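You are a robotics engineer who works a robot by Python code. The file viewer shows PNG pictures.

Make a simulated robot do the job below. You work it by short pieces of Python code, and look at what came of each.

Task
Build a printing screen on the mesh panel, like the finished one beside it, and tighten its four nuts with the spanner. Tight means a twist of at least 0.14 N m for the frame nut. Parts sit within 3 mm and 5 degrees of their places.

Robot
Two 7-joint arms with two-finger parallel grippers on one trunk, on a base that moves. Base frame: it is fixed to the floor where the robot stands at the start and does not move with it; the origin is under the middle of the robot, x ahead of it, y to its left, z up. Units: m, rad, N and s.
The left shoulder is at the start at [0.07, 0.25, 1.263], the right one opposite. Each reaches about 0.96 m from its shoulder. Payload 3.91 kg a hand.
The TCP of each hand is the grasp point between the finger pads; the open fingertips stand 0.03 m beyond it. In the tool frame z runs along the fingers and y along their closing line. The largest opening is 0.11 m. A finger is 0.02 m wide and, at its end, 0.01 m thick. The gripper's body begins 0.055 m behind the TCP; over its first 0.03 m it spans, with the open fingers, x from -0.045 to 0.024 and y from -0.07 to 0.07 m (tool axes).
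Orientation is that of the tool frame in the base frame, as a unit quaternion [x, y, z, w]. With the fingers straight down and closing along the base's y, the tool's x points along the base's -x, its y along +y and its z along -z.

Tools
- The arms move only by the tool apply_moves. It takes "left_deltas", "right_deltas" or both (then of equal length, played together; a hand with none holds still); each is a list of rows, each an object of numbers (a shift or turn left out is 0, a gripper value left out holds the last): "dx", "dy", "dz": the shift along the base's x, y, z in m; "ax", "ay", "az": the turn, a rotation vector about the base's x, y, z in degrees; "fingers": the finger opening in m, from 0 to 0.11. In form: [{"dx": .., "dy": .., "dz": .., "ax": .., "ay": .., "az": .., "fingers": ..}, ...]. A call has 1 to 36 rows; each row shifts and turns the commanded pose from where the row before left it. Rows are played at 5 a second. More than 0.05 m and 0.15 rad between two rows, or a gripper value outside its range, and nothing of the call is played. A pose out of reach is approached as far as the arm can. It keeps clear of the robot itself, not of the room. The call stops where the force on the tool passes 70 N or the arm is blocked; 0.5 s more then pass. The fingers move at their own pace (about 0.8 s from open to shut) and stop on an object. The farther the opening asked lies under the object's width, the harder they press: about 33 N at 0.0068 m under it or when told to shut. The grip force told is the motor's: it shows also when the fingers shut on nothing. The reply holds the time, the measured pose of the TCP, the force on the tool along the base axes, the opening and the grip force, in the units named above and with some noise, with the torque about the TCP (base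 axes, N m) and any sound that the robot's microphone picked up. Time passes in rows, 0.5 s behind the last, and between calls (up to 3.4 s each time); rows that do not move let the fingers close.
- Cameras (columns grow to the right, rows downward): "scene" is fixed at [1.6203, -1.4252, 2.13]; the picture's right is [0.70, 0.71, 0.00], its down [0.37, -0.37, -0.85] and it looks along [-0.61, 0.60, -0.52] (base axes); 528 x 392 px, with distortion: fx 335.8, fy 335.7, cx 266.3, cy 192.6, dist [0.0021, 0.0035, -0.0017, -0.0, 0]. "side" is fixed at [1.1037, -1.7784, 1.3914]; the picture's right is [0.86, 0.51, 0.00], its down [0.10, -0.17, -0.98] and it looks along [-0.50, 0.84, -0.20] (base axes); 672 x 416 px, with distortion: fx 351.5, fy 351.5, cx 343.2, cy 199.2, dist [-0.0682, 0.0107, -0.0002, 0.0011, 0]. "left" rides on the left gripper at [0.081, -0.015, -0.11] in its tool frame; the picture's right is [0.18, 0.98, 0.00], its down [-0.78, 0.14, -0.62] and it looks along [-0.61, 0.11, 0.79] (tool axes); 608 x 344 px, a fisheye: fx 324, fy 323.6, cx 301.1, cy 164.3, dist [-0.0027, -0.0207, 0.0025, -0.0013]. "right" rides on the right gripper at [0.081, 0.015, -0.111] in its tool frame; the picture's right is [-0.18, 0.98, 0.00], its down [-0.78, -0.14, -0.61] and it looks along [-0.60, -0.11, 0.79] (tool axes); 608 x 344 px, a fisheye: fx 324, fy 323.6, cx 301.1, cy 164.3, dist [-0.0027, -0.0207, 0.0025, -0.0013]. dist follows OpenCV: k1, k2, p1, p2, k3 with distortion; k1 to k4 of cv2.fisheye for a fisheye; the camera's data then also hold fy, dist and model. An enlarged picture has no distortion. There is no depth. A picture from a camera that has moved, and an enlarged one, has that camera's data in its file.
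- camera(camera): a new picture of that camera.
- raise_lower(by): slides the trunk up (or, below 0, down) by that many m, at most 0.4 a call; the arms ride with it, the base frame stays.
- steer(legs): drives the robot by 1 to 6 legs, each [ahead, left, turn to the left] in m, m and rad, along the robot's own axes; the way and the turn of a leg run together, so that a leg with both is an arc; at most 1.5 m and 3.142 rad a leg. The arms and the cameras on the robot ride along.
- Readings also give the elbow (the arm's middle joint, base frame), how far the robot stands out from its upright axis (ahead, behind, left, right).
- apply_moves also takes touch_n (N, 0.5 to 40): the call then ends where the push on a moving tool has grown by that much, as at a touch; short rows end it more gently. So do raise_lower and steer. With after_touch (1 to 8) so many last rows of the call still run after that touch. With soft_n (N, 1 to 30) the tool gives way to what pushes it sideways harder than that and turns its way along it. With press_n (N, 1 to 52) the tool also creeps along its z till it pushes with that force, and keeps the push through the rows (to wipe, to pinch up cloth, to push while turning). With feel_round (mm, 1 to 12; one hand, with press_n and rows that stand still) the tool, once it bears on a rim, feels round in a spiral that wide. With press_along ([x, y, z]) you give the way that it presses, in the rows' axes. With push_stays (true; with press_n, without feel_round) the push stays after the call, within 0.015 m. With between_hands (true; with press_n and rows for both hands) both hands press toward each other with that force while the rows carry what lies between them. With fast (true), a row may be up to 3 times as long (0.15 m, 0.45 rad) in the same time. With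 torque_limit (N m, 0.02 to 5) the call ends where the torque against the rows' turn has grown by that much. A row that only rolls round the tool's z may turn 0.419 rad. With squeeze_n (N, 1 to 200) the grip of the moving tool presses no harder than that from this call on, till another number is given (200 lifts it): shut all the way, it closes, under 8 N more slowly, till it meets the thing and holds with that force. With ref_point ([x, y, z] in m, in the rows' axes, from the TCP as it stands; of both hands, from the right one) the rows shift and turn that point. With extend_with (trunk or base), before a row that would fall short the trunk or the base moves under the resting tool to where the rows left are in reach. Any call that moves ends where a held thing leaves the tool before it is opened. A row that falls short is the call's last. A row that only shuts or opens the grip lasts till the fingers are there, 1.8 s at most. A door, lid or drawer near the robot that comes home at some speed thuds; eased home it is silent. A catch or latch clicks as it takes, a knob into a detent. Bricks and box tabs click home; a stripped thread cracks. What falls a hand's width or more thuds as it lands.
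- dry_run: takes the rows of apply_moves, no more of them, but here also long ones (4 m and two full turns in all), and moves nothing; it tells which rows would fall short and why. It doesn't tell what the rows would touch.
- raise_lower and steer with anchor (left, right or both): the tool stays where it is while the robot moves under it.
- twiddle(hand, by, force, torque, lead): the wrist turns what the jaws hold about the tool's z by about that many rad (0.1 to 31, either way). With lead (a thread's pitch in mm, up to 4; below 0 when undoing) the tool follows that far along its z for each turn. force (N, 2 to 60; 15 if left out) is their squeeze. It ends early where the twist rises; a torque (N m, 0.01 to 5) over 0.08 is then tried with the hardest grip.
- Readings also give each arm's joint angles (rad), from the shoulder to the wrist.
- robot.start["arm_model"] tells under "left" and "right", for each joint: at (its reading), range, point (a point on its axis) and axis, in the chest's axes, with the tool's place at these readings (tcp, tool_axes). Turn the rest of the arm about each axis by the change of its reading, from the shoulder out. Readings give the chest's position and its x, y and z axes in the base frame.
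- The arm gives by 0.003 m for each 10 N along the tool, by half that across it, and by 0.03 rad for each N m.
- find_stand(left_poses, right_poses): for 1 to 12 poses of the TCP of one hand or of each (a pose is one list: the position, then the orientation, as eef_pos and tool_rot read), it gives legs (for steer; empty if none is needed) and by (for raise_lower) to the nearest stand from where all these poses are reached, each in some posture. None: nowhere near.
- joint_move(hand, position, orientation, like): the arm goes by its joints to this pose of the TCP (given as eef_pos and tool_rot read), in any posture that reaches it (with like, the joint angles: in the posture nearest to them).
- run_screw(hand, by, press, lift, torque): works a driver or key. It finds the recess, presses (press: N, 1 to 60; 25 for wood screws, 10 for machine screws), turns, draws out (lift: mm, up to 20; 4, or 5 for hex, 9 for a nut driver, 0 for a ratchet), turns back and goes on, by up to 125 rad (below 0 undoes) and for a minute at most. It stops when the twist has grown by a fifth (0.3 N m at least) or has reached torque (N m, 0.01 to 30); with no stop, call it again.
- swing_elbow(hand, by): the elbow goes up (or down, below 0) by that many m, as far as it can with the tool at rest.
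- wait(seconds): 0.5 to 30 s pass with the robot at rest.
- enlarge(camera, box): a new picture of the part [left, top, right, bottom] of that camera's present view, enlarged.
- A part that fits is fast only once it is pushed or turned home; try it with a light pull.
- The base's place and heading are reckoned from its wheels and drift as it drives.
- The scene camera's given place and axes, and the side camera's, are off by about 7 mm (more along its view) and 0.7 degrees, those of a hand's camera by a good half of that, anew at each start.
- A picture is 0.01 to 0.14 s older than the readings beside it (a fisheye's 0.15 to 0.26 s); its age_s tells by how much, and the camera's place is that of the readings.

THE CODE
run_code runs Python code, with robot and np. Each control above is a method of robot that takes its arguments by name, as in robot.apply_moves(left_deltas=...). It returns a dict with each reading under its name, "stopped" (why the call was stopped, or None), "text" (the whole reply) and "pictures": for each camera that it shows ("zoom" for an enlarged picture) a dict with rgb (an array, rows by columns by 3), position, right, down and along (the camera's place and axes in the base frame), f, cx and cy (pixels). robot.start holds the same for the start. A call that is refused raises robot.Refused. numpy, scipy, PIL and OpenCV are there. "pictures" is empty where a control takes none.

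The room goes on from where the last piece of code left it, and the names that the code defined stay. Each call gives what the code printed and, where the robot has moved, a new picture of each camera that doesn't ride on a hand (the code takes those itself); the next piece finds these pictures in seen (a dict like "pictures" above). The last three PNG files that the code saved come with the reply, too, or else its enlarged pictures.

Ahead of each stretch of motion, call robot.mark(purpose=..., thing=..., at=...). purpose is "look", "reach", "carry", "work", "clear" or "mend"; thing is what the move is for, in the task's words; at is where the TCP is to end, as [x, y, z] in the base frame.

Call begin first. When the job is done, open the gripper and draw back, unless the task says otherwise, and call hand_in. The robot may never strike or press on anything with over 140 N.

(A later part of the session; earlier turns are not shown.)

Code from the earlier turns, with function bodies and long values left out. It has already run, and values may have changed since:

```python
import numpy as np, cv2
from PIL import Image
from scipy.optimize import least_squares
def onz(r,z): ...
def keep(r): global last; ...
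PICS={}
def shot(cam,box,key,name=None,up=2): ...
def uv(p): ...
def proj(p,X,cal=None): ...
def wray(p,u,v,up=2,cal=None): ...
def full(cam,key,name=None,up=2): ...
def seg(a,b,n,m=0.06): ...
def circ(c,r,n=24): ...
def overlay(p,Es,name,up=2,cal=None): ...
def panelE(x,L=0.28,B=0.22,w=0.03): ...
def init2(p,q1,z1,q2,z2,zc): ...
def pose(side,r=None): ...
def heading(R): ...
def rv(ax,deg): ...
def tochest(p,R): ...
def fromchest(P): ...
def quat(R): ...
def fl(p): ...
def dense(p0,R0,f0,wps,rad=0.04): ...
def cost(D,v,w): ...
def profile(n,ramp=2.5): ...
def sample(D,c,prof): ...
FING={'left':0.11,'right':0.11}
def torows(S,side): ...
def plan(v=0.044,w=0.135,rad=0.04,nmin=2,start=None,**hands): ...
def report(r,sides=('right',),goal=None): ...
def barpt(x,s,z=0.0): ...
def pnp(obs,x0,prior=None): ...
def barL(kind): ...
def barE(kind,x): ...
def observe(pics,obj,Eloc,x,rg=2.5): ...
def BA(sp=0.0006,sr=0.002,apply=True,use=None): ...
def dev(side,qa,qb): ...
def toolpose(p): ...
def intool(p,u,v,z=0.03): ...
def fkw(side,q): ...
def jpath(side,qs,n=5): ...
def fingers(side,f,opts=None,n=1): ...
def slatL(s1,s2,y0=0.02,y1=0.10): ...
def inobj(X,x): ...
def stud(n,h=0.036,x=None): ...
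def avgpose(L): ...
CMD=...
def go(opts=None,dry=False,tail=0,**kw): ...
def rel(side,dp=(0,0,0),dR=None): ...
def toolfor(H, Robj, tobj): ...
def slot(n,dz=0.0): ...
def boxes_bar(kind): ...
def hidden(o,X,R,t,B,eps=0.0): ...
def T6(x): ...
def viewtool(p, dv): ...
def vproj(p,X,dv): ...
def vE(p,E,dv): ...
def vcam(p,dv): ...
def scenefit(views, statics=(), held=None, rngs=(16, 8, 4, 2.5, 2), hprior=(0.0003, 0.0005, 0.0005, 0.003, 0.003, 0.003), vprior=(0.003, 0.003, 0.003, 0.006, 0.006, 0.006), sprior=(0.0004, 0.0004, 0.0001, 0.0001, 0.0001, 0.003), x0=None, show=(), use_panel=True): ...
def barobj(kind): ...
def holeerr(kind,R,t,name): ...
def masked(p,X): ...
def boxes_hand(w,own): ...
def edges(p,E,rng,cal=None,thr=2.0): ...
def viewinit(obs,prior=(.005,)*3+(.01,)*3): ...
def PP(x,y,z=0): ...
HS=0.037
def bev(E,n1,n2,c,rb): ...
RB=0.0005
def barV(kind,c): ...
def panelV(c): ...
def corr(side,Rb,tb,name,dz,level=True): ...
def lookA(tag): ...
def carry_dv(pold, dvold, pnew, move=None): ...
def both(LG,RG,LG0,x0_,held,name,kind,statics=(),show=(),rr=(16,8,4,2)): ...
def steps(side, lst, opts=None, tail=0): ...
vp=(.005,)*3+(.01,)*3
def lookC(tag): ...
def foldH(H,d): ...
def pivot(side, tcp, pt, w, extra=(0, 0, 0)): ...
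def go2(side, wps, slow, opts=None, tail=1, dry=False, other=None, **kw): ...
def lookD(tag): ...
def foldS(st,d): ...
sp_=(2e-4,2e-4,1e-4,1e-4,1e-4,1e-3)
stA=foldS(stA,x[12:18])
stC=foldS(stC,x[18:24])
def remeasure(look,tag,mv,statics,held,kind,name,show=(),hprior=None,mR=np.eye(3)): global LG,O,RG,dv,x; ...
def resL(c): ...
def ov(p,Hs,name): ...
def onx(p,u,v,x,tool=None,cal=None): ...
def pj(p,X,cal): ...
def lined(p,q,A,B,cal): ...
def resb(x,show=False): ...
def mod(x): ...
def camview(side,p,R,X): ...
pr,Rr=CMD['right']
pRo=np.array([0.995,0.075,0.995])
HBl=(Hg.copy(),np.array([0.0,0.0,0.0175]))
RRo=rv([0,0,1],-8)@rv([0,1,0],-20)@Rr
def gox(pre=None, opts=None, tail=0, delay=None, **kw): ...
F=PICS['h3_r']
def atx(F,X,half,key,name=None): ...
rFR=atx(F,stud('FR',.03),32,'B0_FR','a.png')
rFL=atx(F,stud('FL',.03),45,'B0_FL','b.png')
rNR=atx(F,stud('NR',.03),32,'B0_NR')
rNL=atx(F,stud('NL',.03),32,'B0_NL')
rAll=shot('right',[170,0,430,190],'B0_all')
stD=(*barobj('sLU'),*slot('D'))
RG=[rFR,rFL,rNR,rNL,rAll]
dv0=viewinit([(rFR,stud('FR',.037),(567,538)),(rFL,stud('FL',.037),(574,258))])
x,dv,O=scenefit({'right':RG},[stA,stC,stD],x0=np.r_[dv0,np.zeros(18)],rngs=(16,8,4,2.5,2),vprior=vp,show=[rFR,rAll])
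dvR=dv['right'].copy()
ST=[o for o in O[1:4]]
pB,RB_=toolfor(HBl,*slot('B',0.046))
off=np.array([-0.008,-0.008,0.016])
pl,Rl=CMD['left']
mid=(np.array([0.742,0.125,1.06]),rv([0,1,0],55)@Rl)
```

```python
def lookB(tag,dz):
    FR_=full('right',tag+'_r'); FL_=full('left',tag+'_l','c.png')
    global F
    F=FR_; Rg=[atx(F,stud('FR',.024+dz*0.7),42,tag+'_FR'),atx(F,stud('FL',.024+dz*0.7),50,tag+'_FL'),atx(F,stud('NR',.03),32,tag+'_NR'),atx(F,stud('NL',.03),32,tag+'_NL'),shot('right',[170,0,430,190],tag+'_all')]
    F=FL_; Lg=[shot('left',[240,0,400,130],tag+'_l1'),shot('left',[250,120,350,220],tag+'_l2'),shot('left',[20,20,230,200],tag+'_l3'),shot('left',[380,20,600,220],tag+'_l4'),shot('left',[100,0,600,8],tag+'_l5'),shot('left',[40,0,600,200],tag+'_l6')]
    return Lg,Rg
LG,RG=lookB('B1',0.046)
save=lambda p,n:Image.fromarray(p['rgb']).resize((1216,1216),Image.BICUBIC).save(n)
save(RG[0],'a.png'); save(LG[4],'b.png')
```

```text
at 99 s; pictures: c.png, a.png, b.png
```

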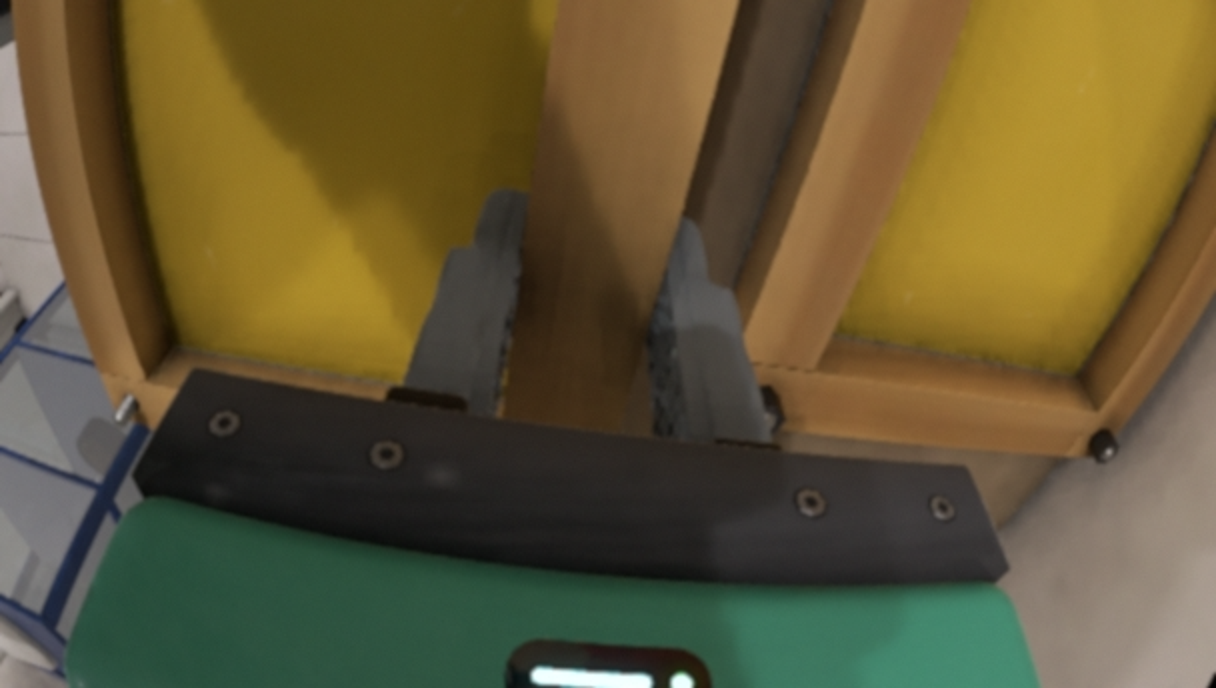

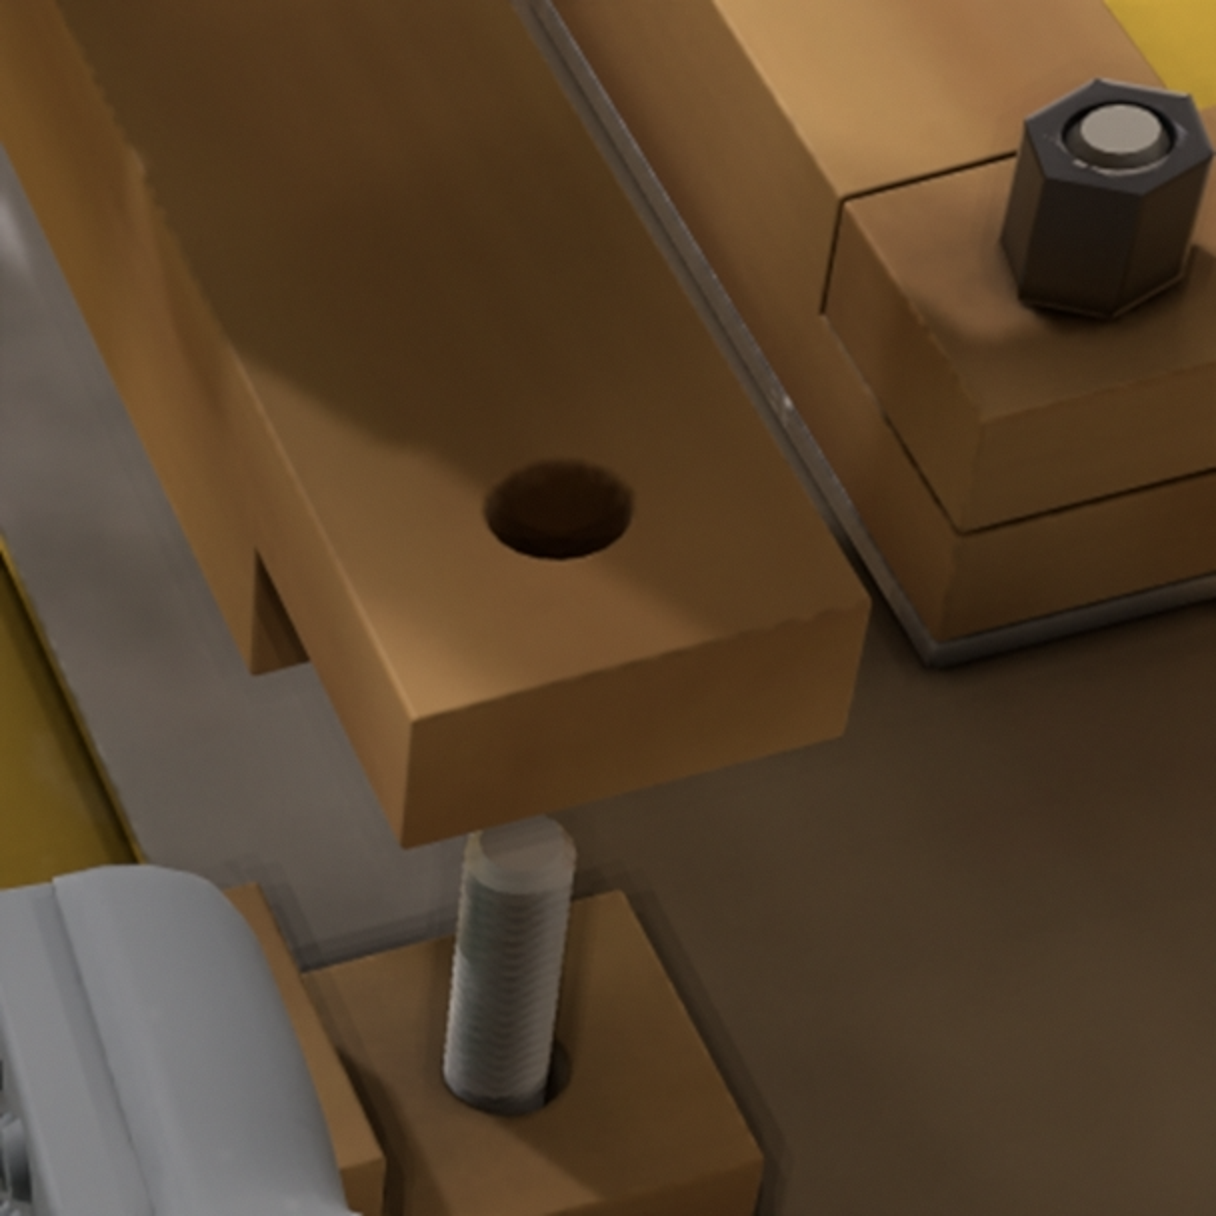

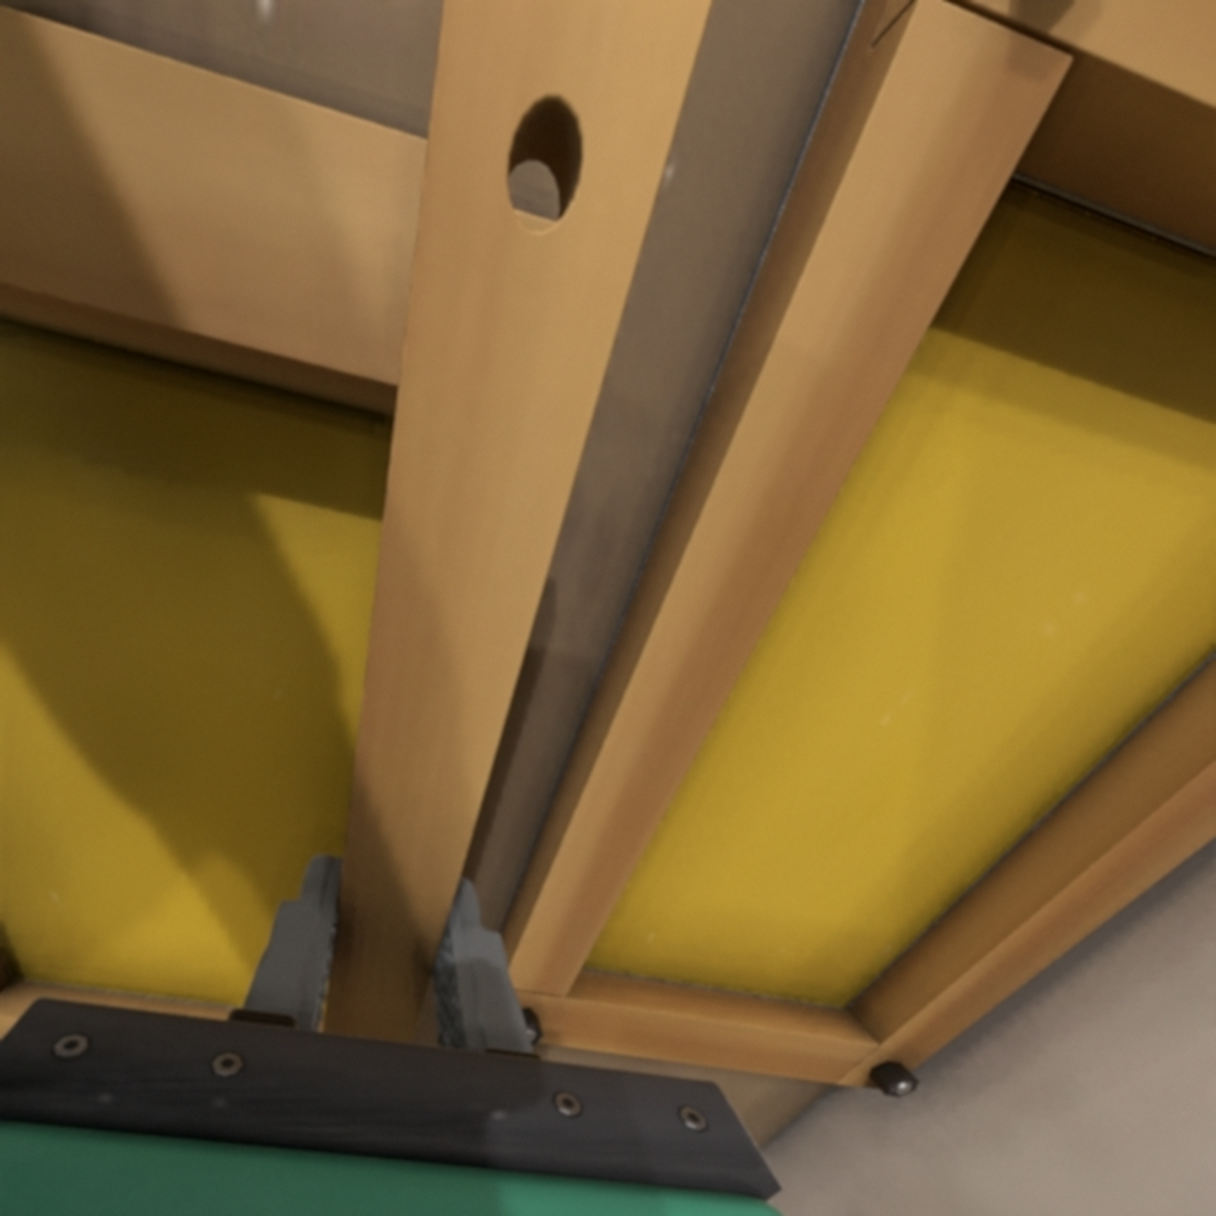

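```python
def lookB(tag,dz=None):
    dz=DZ if dz is None else dz
    FR_=full('right',tag+'_r'); FL_=full('left',tag+'_l')
    global F
    F=FR_; Rg=[atx(F,stud('FR',.024+dz*0.7),42,tag+'_FR'),atx(F,stud('FL',.024+dz*0.7),50,tag+'_FL'),atx(F,stud('NR',.03),32,tag+'_NR'),atx(F,stud('NL',.03),32,tag+'_NL'),shot('right',[170,0,430,190],tag+'_all')]
    F=FL_; Lg=[shot('left',[240,0,400,130],tag+'_l1'),shot('left',[250,120,350,220],tag+'_l2'),shot('left',[20,120,130,230],tag+'_l3'),shot('left',[0,0,200,140],tag+'_l4'),shot('left',[100,0,600,8],tag+'_l5'),shot('left',[0,0,480,8],tag+'_l6')]
    return Lg,Rg
LG,RG=lookB('B1',0.046)
ST=[(o[0],o[1],o[2],o[3]) for o in ST]
heldB=('left',*barobj('lUU'),HBl)
# start values from a few points
def r0(y):
    t,R=viewtool(LG[0],y[:6]); dR,dt=T6(y[6:]); Rb=R@HBl[0]@dR; tb=t+R@(HBl[1]+HBl[0]@dt); r=[]
    for q,X in (((559,509),(.125,0,.012)),((413,718),(.14,-.0149,.012)),((870,602),(.14,.0149,.012)),((402,847),(.14,-.0149,0)),((845,737),(.14,.0149,0)),((251,675),(.1095,-.0149,-.012))):
        r+=list((pj(RG[0],vproj(RG[0],Rb@X+tb,dvR),None)-q)/2)
    r+=list((pj(LG[4],vproj(LG[4],Rb@np.array([-.125,0,.012])+tb,y[:6]),None)-(544,165))/2)
    r+=list((pj(PICS['B1_l'],vproj(PICS['B1_l'],stud('NR',.037),y[:6]),None)-(122,415))/2)
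    return np.r_[r,y/np.r_[vp,.003,.0005,.001,.003,.015,.003]]
s=least_squares(r0,np.zeros(12),x_scale=1e-3); print(s.x*1e3,s.fun[:16].round(1))
HBl=foldH(HBl,s.x[6:]); heldB=('left',*barobj('lUU'),HBl)
x=np.r_[s.x[:6],dvR,np.zeros(24)]
x,dv,O=scenefit({'left':LG,'right':RG},ST,held=heldB,x0=x,rngs=(12,8,4,2.5,2),hprior=(.002,5e-4,1e-3,3e-3,1e-2,3e-3),vprior=vp,sprior=sp_,show=[RG[0],LG[4],LG[5]]); holeerr('lUU',*O[-1][2:],'B')
```

```text
[  3.6324   1.3003   0.9347  -7.761    1.671  -10.5811   0.2333  -0.0123  -0.003   -0.265    8.7083   0.8488] [ 0.1 -1.6  0.6 -0.1  0.5 -0.9 -0.1  1.9 -2.1  0.6  0.9  0.1  0.1  0.1 -0.6 -0.2]
left view mm/mrad [  0.44   0.3   -2.52  -4.91 -19.65 -11.83] n 1155 med px 0.33 <1px 0.96
right view mm/mrad [ 0.97 -0.3  -0.32  0.96 -1.12 -9.62] n 1476 med px 0.23 <1px 0.96
  obj d [ 0.02 -0.01 -0.01 -0.    0.    0.16] sd [0.13 0.04 0.07 0.1  0.1  0.28]
  obj d [-0.13 -0.45  0.16 -0.02 -0.02 -0.4 ] sd [0.05 0.09 0.05 0.1  0.1  0.58]
  obj d [ 0.04 -0.1  -0.05  0.   -0.01  0.04] sd [0.03 0.05 0.04 0.1  0.1  0.5 ]
  obj d [ 2.    0.31  2.91 -3.64 23.58  7.58] sd [0.05 0.02 0.08 1.63 1.16 0.24]
  hole -1 U off mm [ 2.19  0.07 49.21]
  hole 1 U off mm [ 2.16 -1.16 46.13]
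  turn deg [-0.416  0.709 -0.28 ]
at 99 s; pictures: z1.png, z2.png, z3.png
```

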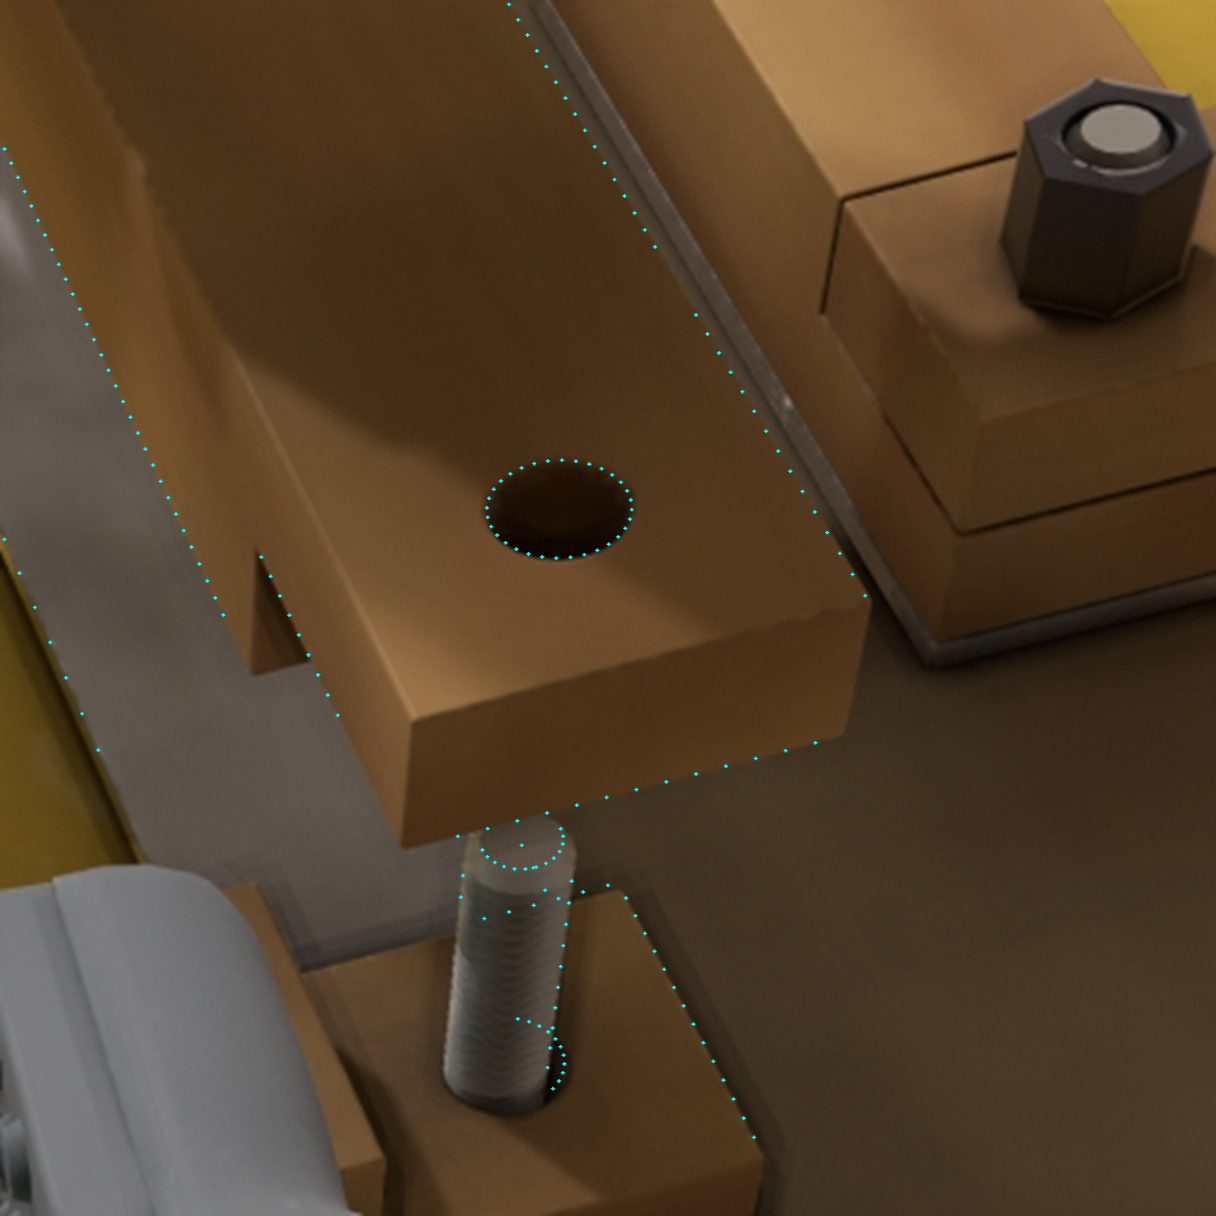

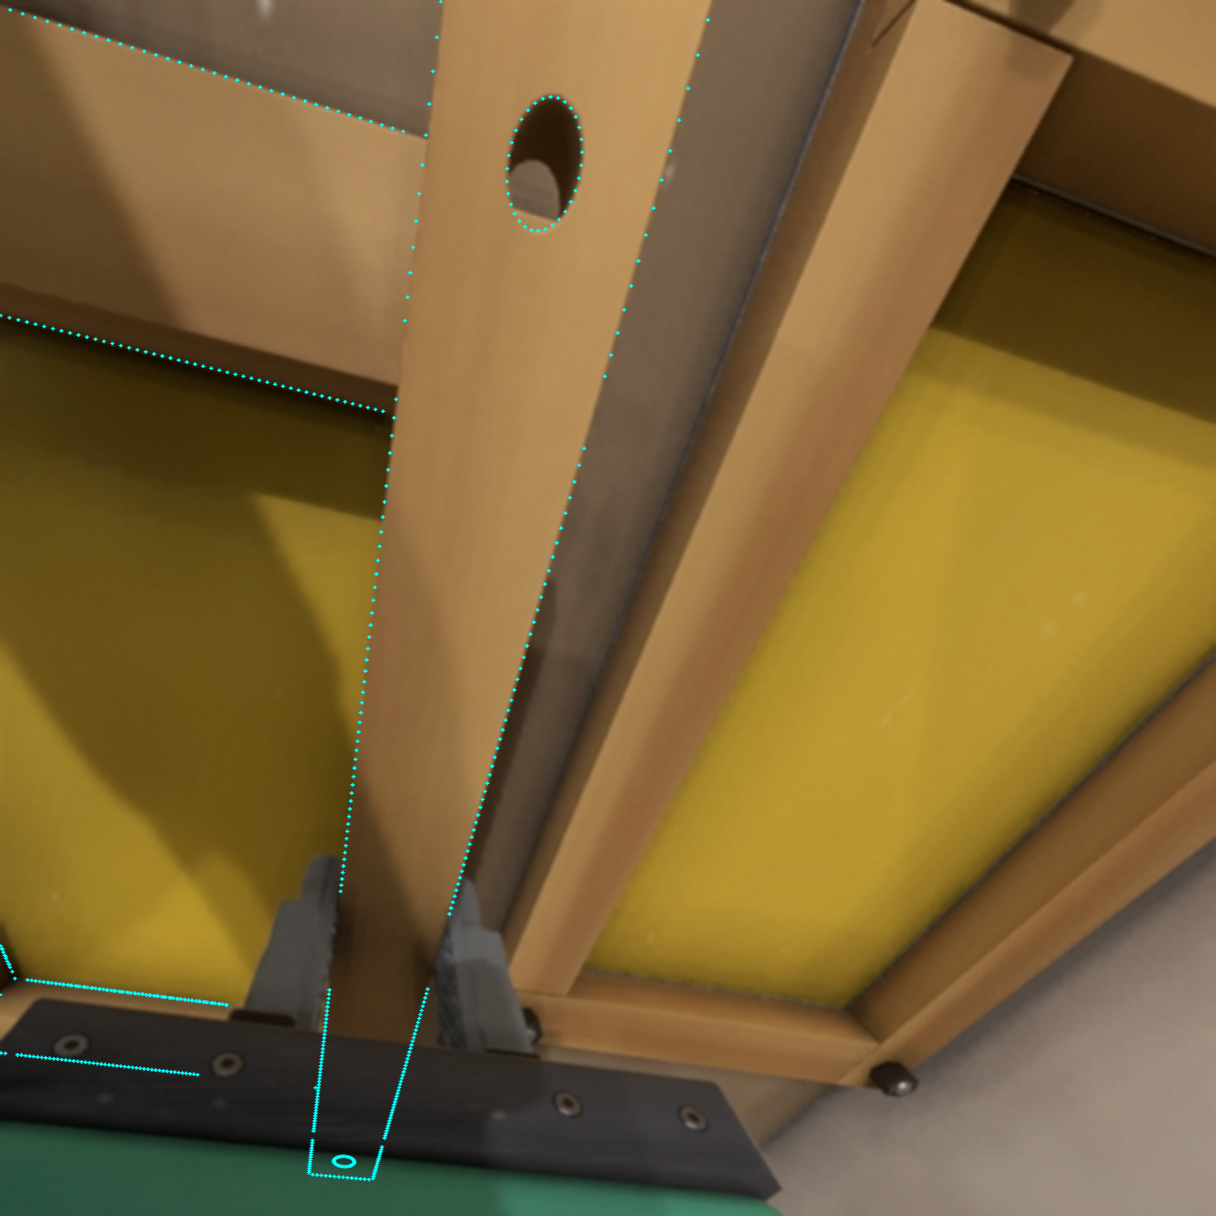

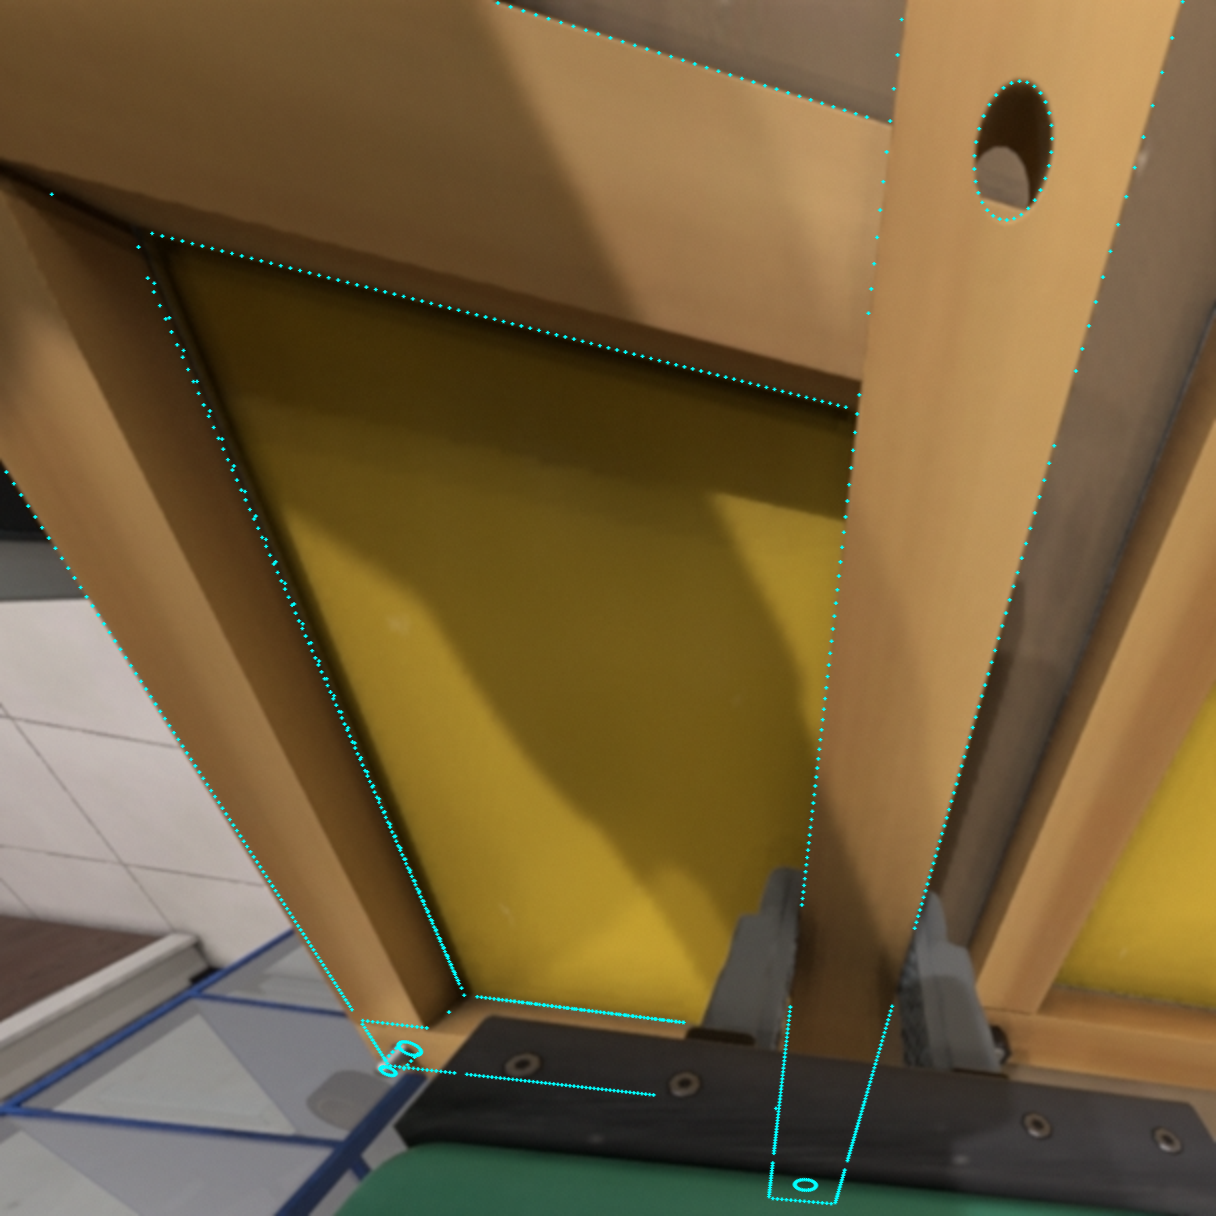

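```python
def vray(p,u,v,d):
    # ray in the true work frame for a view with correction d
    o,dd=wray(p,u,v); t,R=toolpose(p); t2,R2=viewtool(p,d); Q=R2@R.T; return t2+Q@(o-t),Q@dd
F=PICS['B1_r']; m2=shot('right',[515,5,575,65],'B1_m2','a.png'); m3=shot('right',[360,0,580,110],'B1_m3','b.png'); m4=shot('left',[510,180,590,260],'B1_m4','c.png')
print(onz(vray(RG[0],1121,128,dv['right']),0.8896))
```

```text
[0.8255 0.2356 0.8896]
at 99 s; pictures: a.png, b.png, c.png
```

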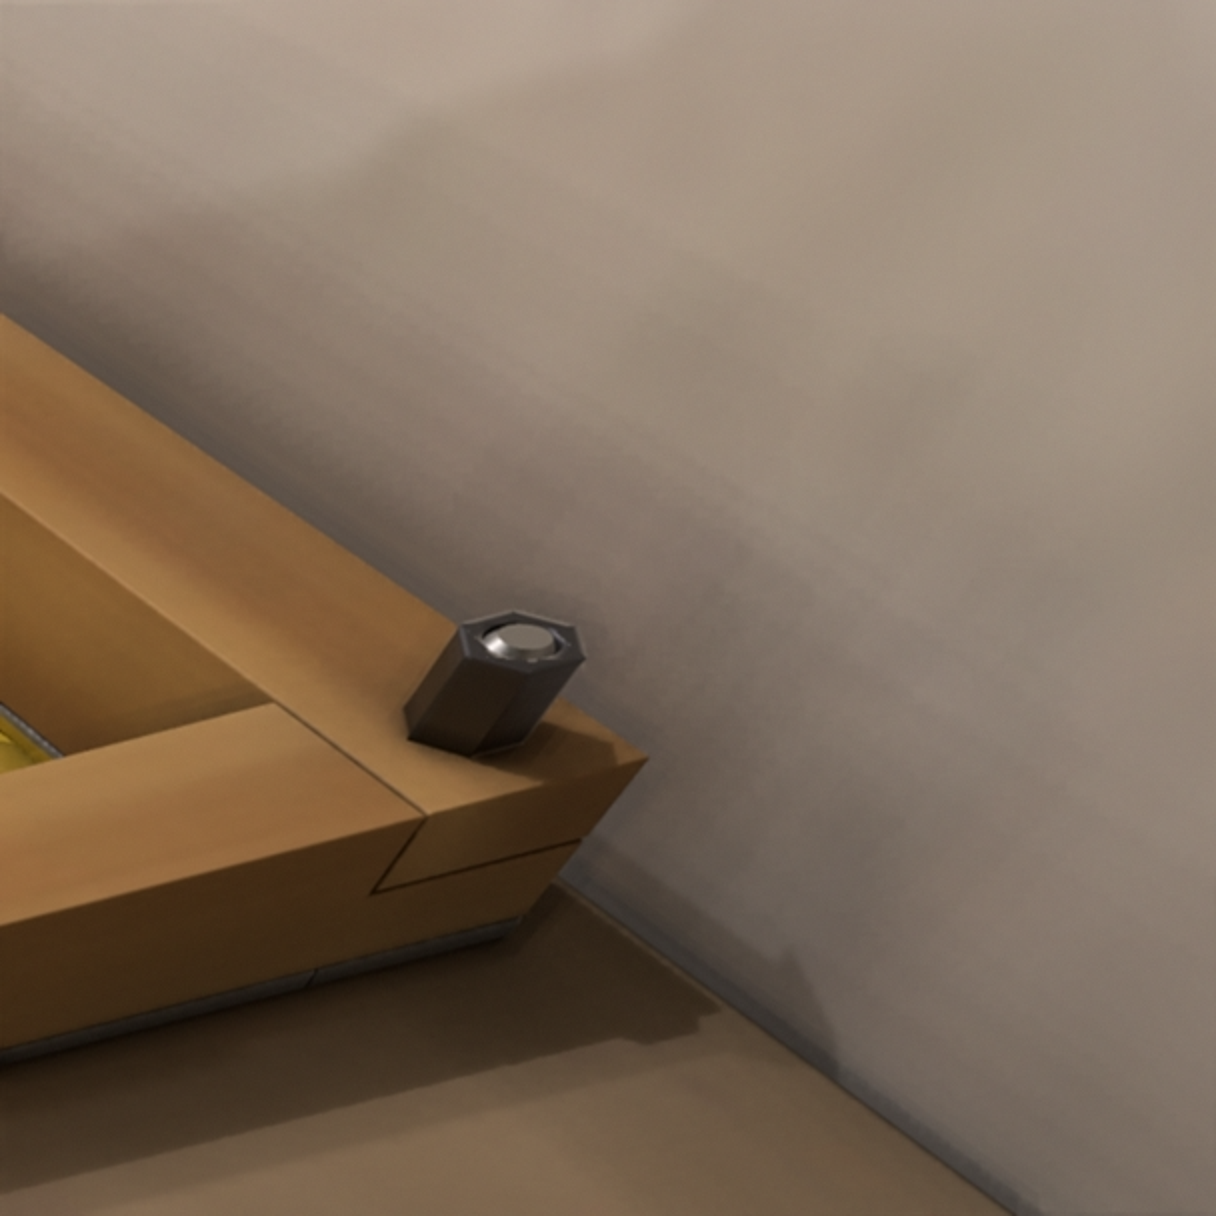

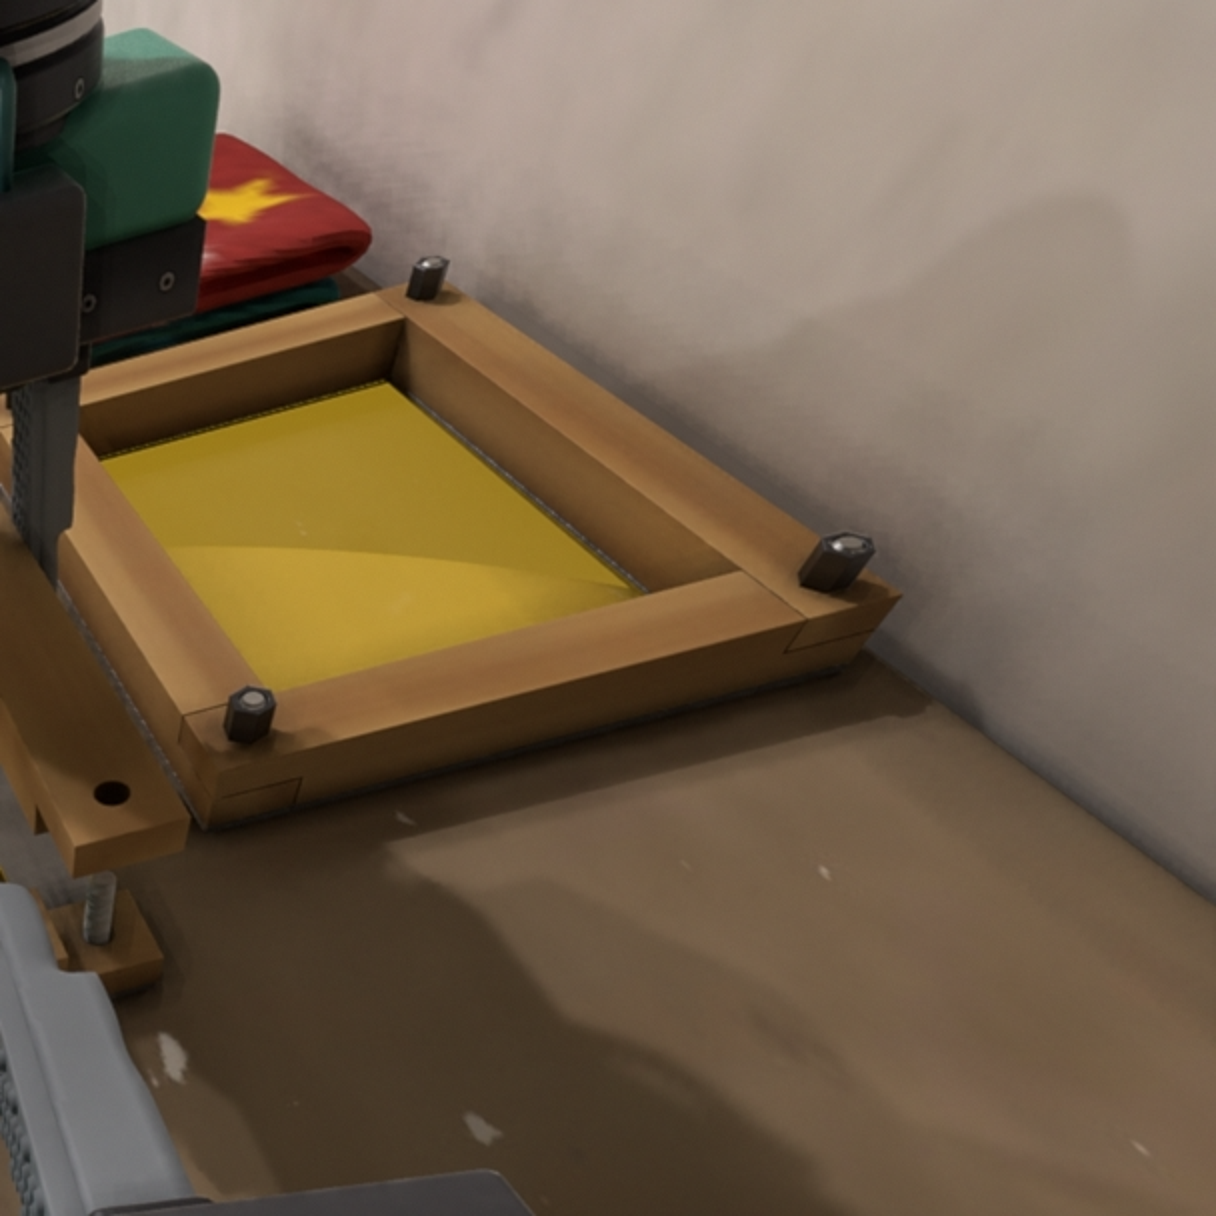

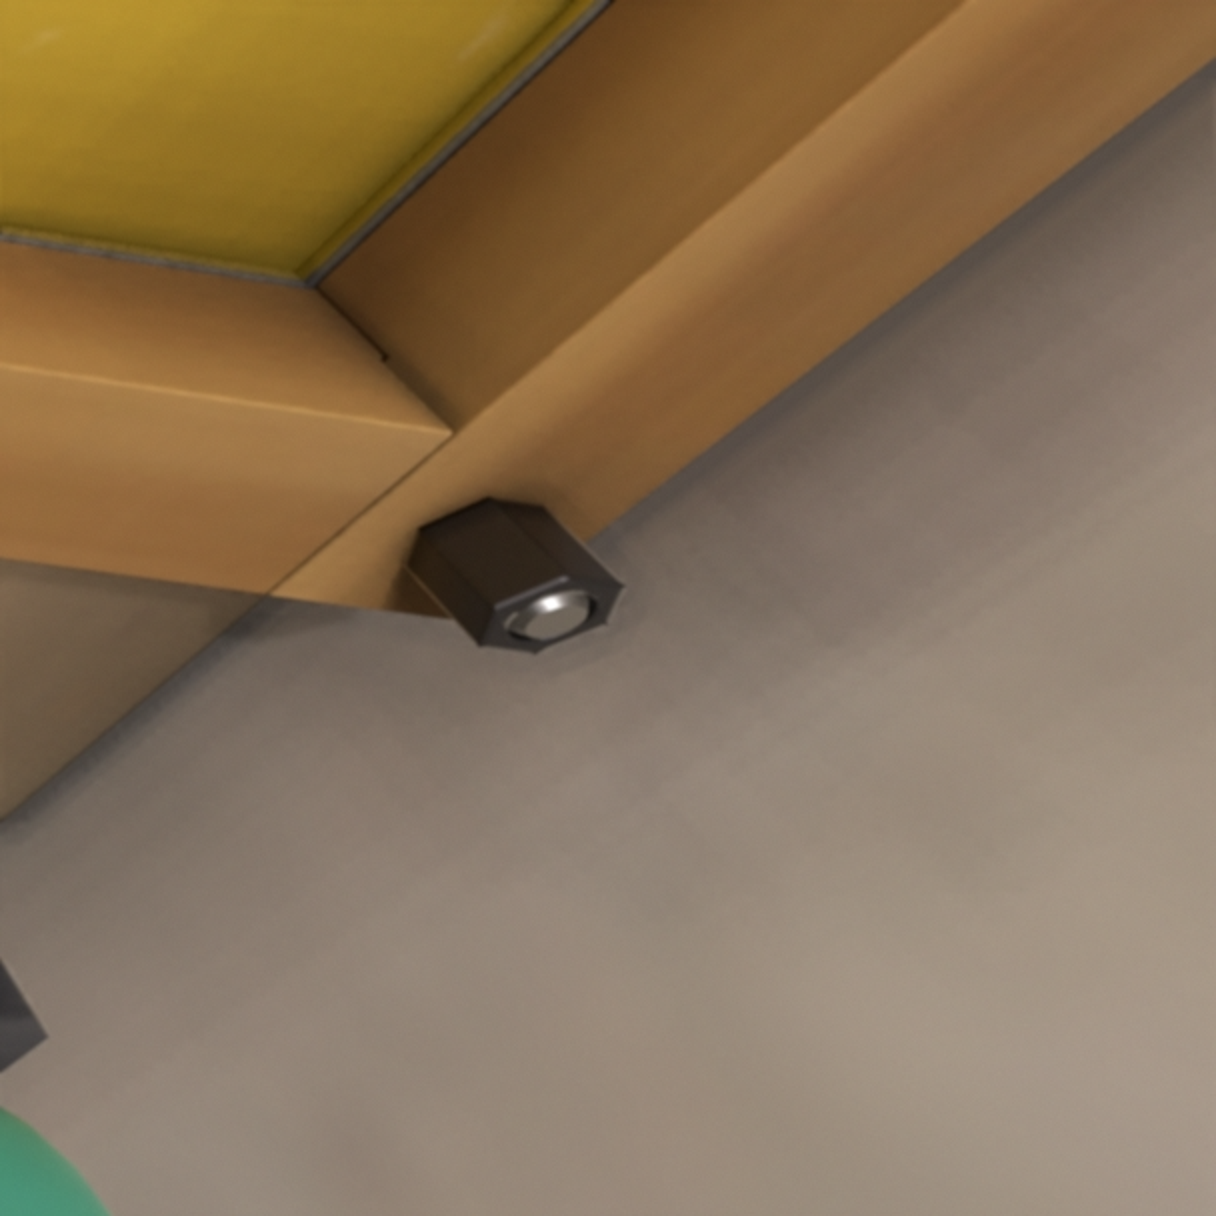

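```python
P1=onz(vray(RG[0],1121,128,dv['right']),0.8896); P2=onz(vray(m2,527,636,dv['right']),0.8896); P3=onz(vray(m3,431,262,dv['right']),0.8896); print(P1,P2,P3,np.linalg.norm(P2-P1),np.linalg.norm(P3-P2), onz(vray(m4,552,622,dv['left']),0.8896))
yawM=np.arctan2((P2-P3)[1],(P2-P3)[0]); RM=rv([0,0,1],np.degrees(yawM)); tM=(P1+P3)/2; tM[2]=0.8646
def ringV(c):
    E=[]; Z=np.array([0,0,1.])
    for a,b,n in (((-1,-1),(1,-1),(0,-1)),((1,-1),(1,1),(1,0)),((1,1),(-1,1),(0,1)),((-1,1),(-1,-1),(-1,0))):
        a=np.array(a+(0,));b=np.array(b+(0,));n=np.array(n+(0,)); 
        for o,nn in ((np.array([.14,.11,0]),n),(np.array([.11,.08,0]),-n)):
            facing=(c-a*o)@nn>0; z=-.012 if facing else .012
            E.append(bev(seg(a*o+z*Z,b*o+z*Z,90,0.02),nn,np.sign(z)*Z,c,RB))
    for (sx,sy) in ((-1,-1),(1,-1),(-1,1),(1,1)): E.append(circ(np.array([sx*.125,sy*.095,HS-.012]),.00295,24))
    return np.vstack(E)
ringB=[((-.14,-.11,-.012),(.14,-.08,.012)),((-.14,.08,-.012),(.14,.11,.012)),((-.14,-.11,-.012),(-.11,.11,.012)),((.11,-.11,-.012),(.14,.11,.012))]+[((sx*.125-.007,sy*.095-.007,.012),(sx*.125+.007,sy*.095+.007,.0235)) for sx in(-1,1) for sy in(-1,1)]
stM=(ringV,ringB,RM,tM)
def lookB(tag,dz=None):
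    dz=DZ if dz is None else dz
    FR_=full('right',tag+'_r'); FL_=full('left',tag+'_l')
    global F
    F=FR_; Rg=[atx(F,stud('FR',.024+dz*0.7),42,tag+'_FR'),atx(F,stud('FL',.024+dz*0.7),50,tag+'_FL'),atx(F,stud('NR',.03),32,tag+'_NR'),atx(F,stud('NL',.03),32,tag+'_NL'),shot('right',[515,5,575,65],tag+'_m2'),shot('right',[360,0,580,110],tag+'_m3'),shot('right',[170,0,430,190],tag+'_all')]
    F=FL_; Lg=[shot('left',[240,0,400,130],tag+'_l1'),shot('left',[250,120,350,220],tag+'_l2'),shot('left',[20,120,130,230],tag+'_l3'),shot('left',[0,0,200,140],tag+'_l4'),shot('left',[100,0,600,8],tag+'_l5'),shot('left',[0,0,480,8],tag+'_l6'),shot('left',[510,180,590,260],tag+'_m4'),shot('left',[360,0,600,200],tag+'_m5')]
    return Lg,Rg
LG,RG=lookB('B1',0.046)
xa=np.r_[x[:12],np.zeros(30)]; xa[-6:]=x[-6:]; ST4=ST+[stM]
for it in range(2):
    xa,dv,O=scenefit({'left':LG,'right':RG},ST4,held=heldB,x0=xa,rngs=(12,6,3,2) if it==0 else (4,2.5,2),hprior=(.002,5e-4,1e-3,3e-3,1e-2,3e-3),vprior=vp,sprior=(4e-4,4e-4,1e-4,1e-4,1e-4,3e-3),show=[RG[5],LG[4],LG[7]]); holeerr('lUU',*O[-1][2:],'B')
    ST4[3]=O[4]; xa[30:36]=0
```

```text
[0.8255 0.2356 0.8896] [0.8299 0.4253 0.8896] [0.581  0.4295 0.8896] 0.18972366400039298 0.2489094617228935 [0.8302 0.4268 0.8896]
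left view mm/mrad [  1.68   0.31  -2.98  -3.28  -2.95 -10.12] n 2138 med px 0.27 <1px 0.98
right view mm/mrad [ 1.14 -0.23 -0.21  0.47 -1.17 -9.68] n 2564 med px 0.21 <1px 0.97
  obj d [-0.12 -0.09 -0.07  0.01  0.01 -0.13] sd [0.09 0.03 0.05 0.1  0.1  0.29]
  obj d [-0.09 -0.39  0.18 -0.02  0.01  1.52] sd [0.05 0.05 0.05 0.1  0.1  0.46]
  obj d [ 0.04  0.12  0.04  0.    0.01 -0.89] sd [0.03 0.05 0.04 0.1  0.1  0.48]
  obj d [-0.98  1.03 -0.27  0.06  0.02 -5.36] sd [0.07 0.04 0.07 0.1  0.1  0.29]
  obj d [ 1.7   0.14  3.85 -2.87  5.43  5.03] sd [0.04 0.02 0.06 1.52 0.49 0.2 ]
  hole -1 U off mm [ 2.89  0.05 49.49]
  hole 1 U off mm [ 2.87 -1.37 46.77]
  turn deg [-0.287  0.625 -0.325]
left view mm/mrad [ 1.67  0.37 -3.04 -3.71 -2.82 -9.92] n 2163 med px 0.26 <1px 0.98
right view mm/mrad [ 1.19 -0.18 -0.26  0.11 -1.07 -9.69] n 2563 med px 0.21 <1px 0.97
  obj d [-0.13 -0.09 -0.08  0.01  0.01 -0.04] sd [0.09 0.03 0.05 0.1  0.1  0.29]
  obj d [-0.09 -0.39  0.16 -0.02  0.02  1.35] sd [0.05 0.04 0.04 0.1  0.1  0.47]
  obj d [ 0.05  0.17  0.02  0.    0.01 -1.22] sd [0.04 0.05 0.04 0.1  0.1  0.48]
  obj d [-0.03  0.1  -0.2   0.05 -0.01 -0.13] sd [0.07 0.05 0.07 0.1  0.1  0.28]
  obj d [ 1.71  0.13  3.84 -3.03  5.58  4.9 ] sd [0.04 0.02 0.06 1.51 0.49 0.2 ]
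  hole -1 U off mm [ 2.89  0.08 49.44]
  hole 1 U off mm [ 2.86 -1.33 46.65]
  turn deg [-0.321  0.641 -0.321]
at 99 s; pictures: z1.png, z2.png, z3.png
```

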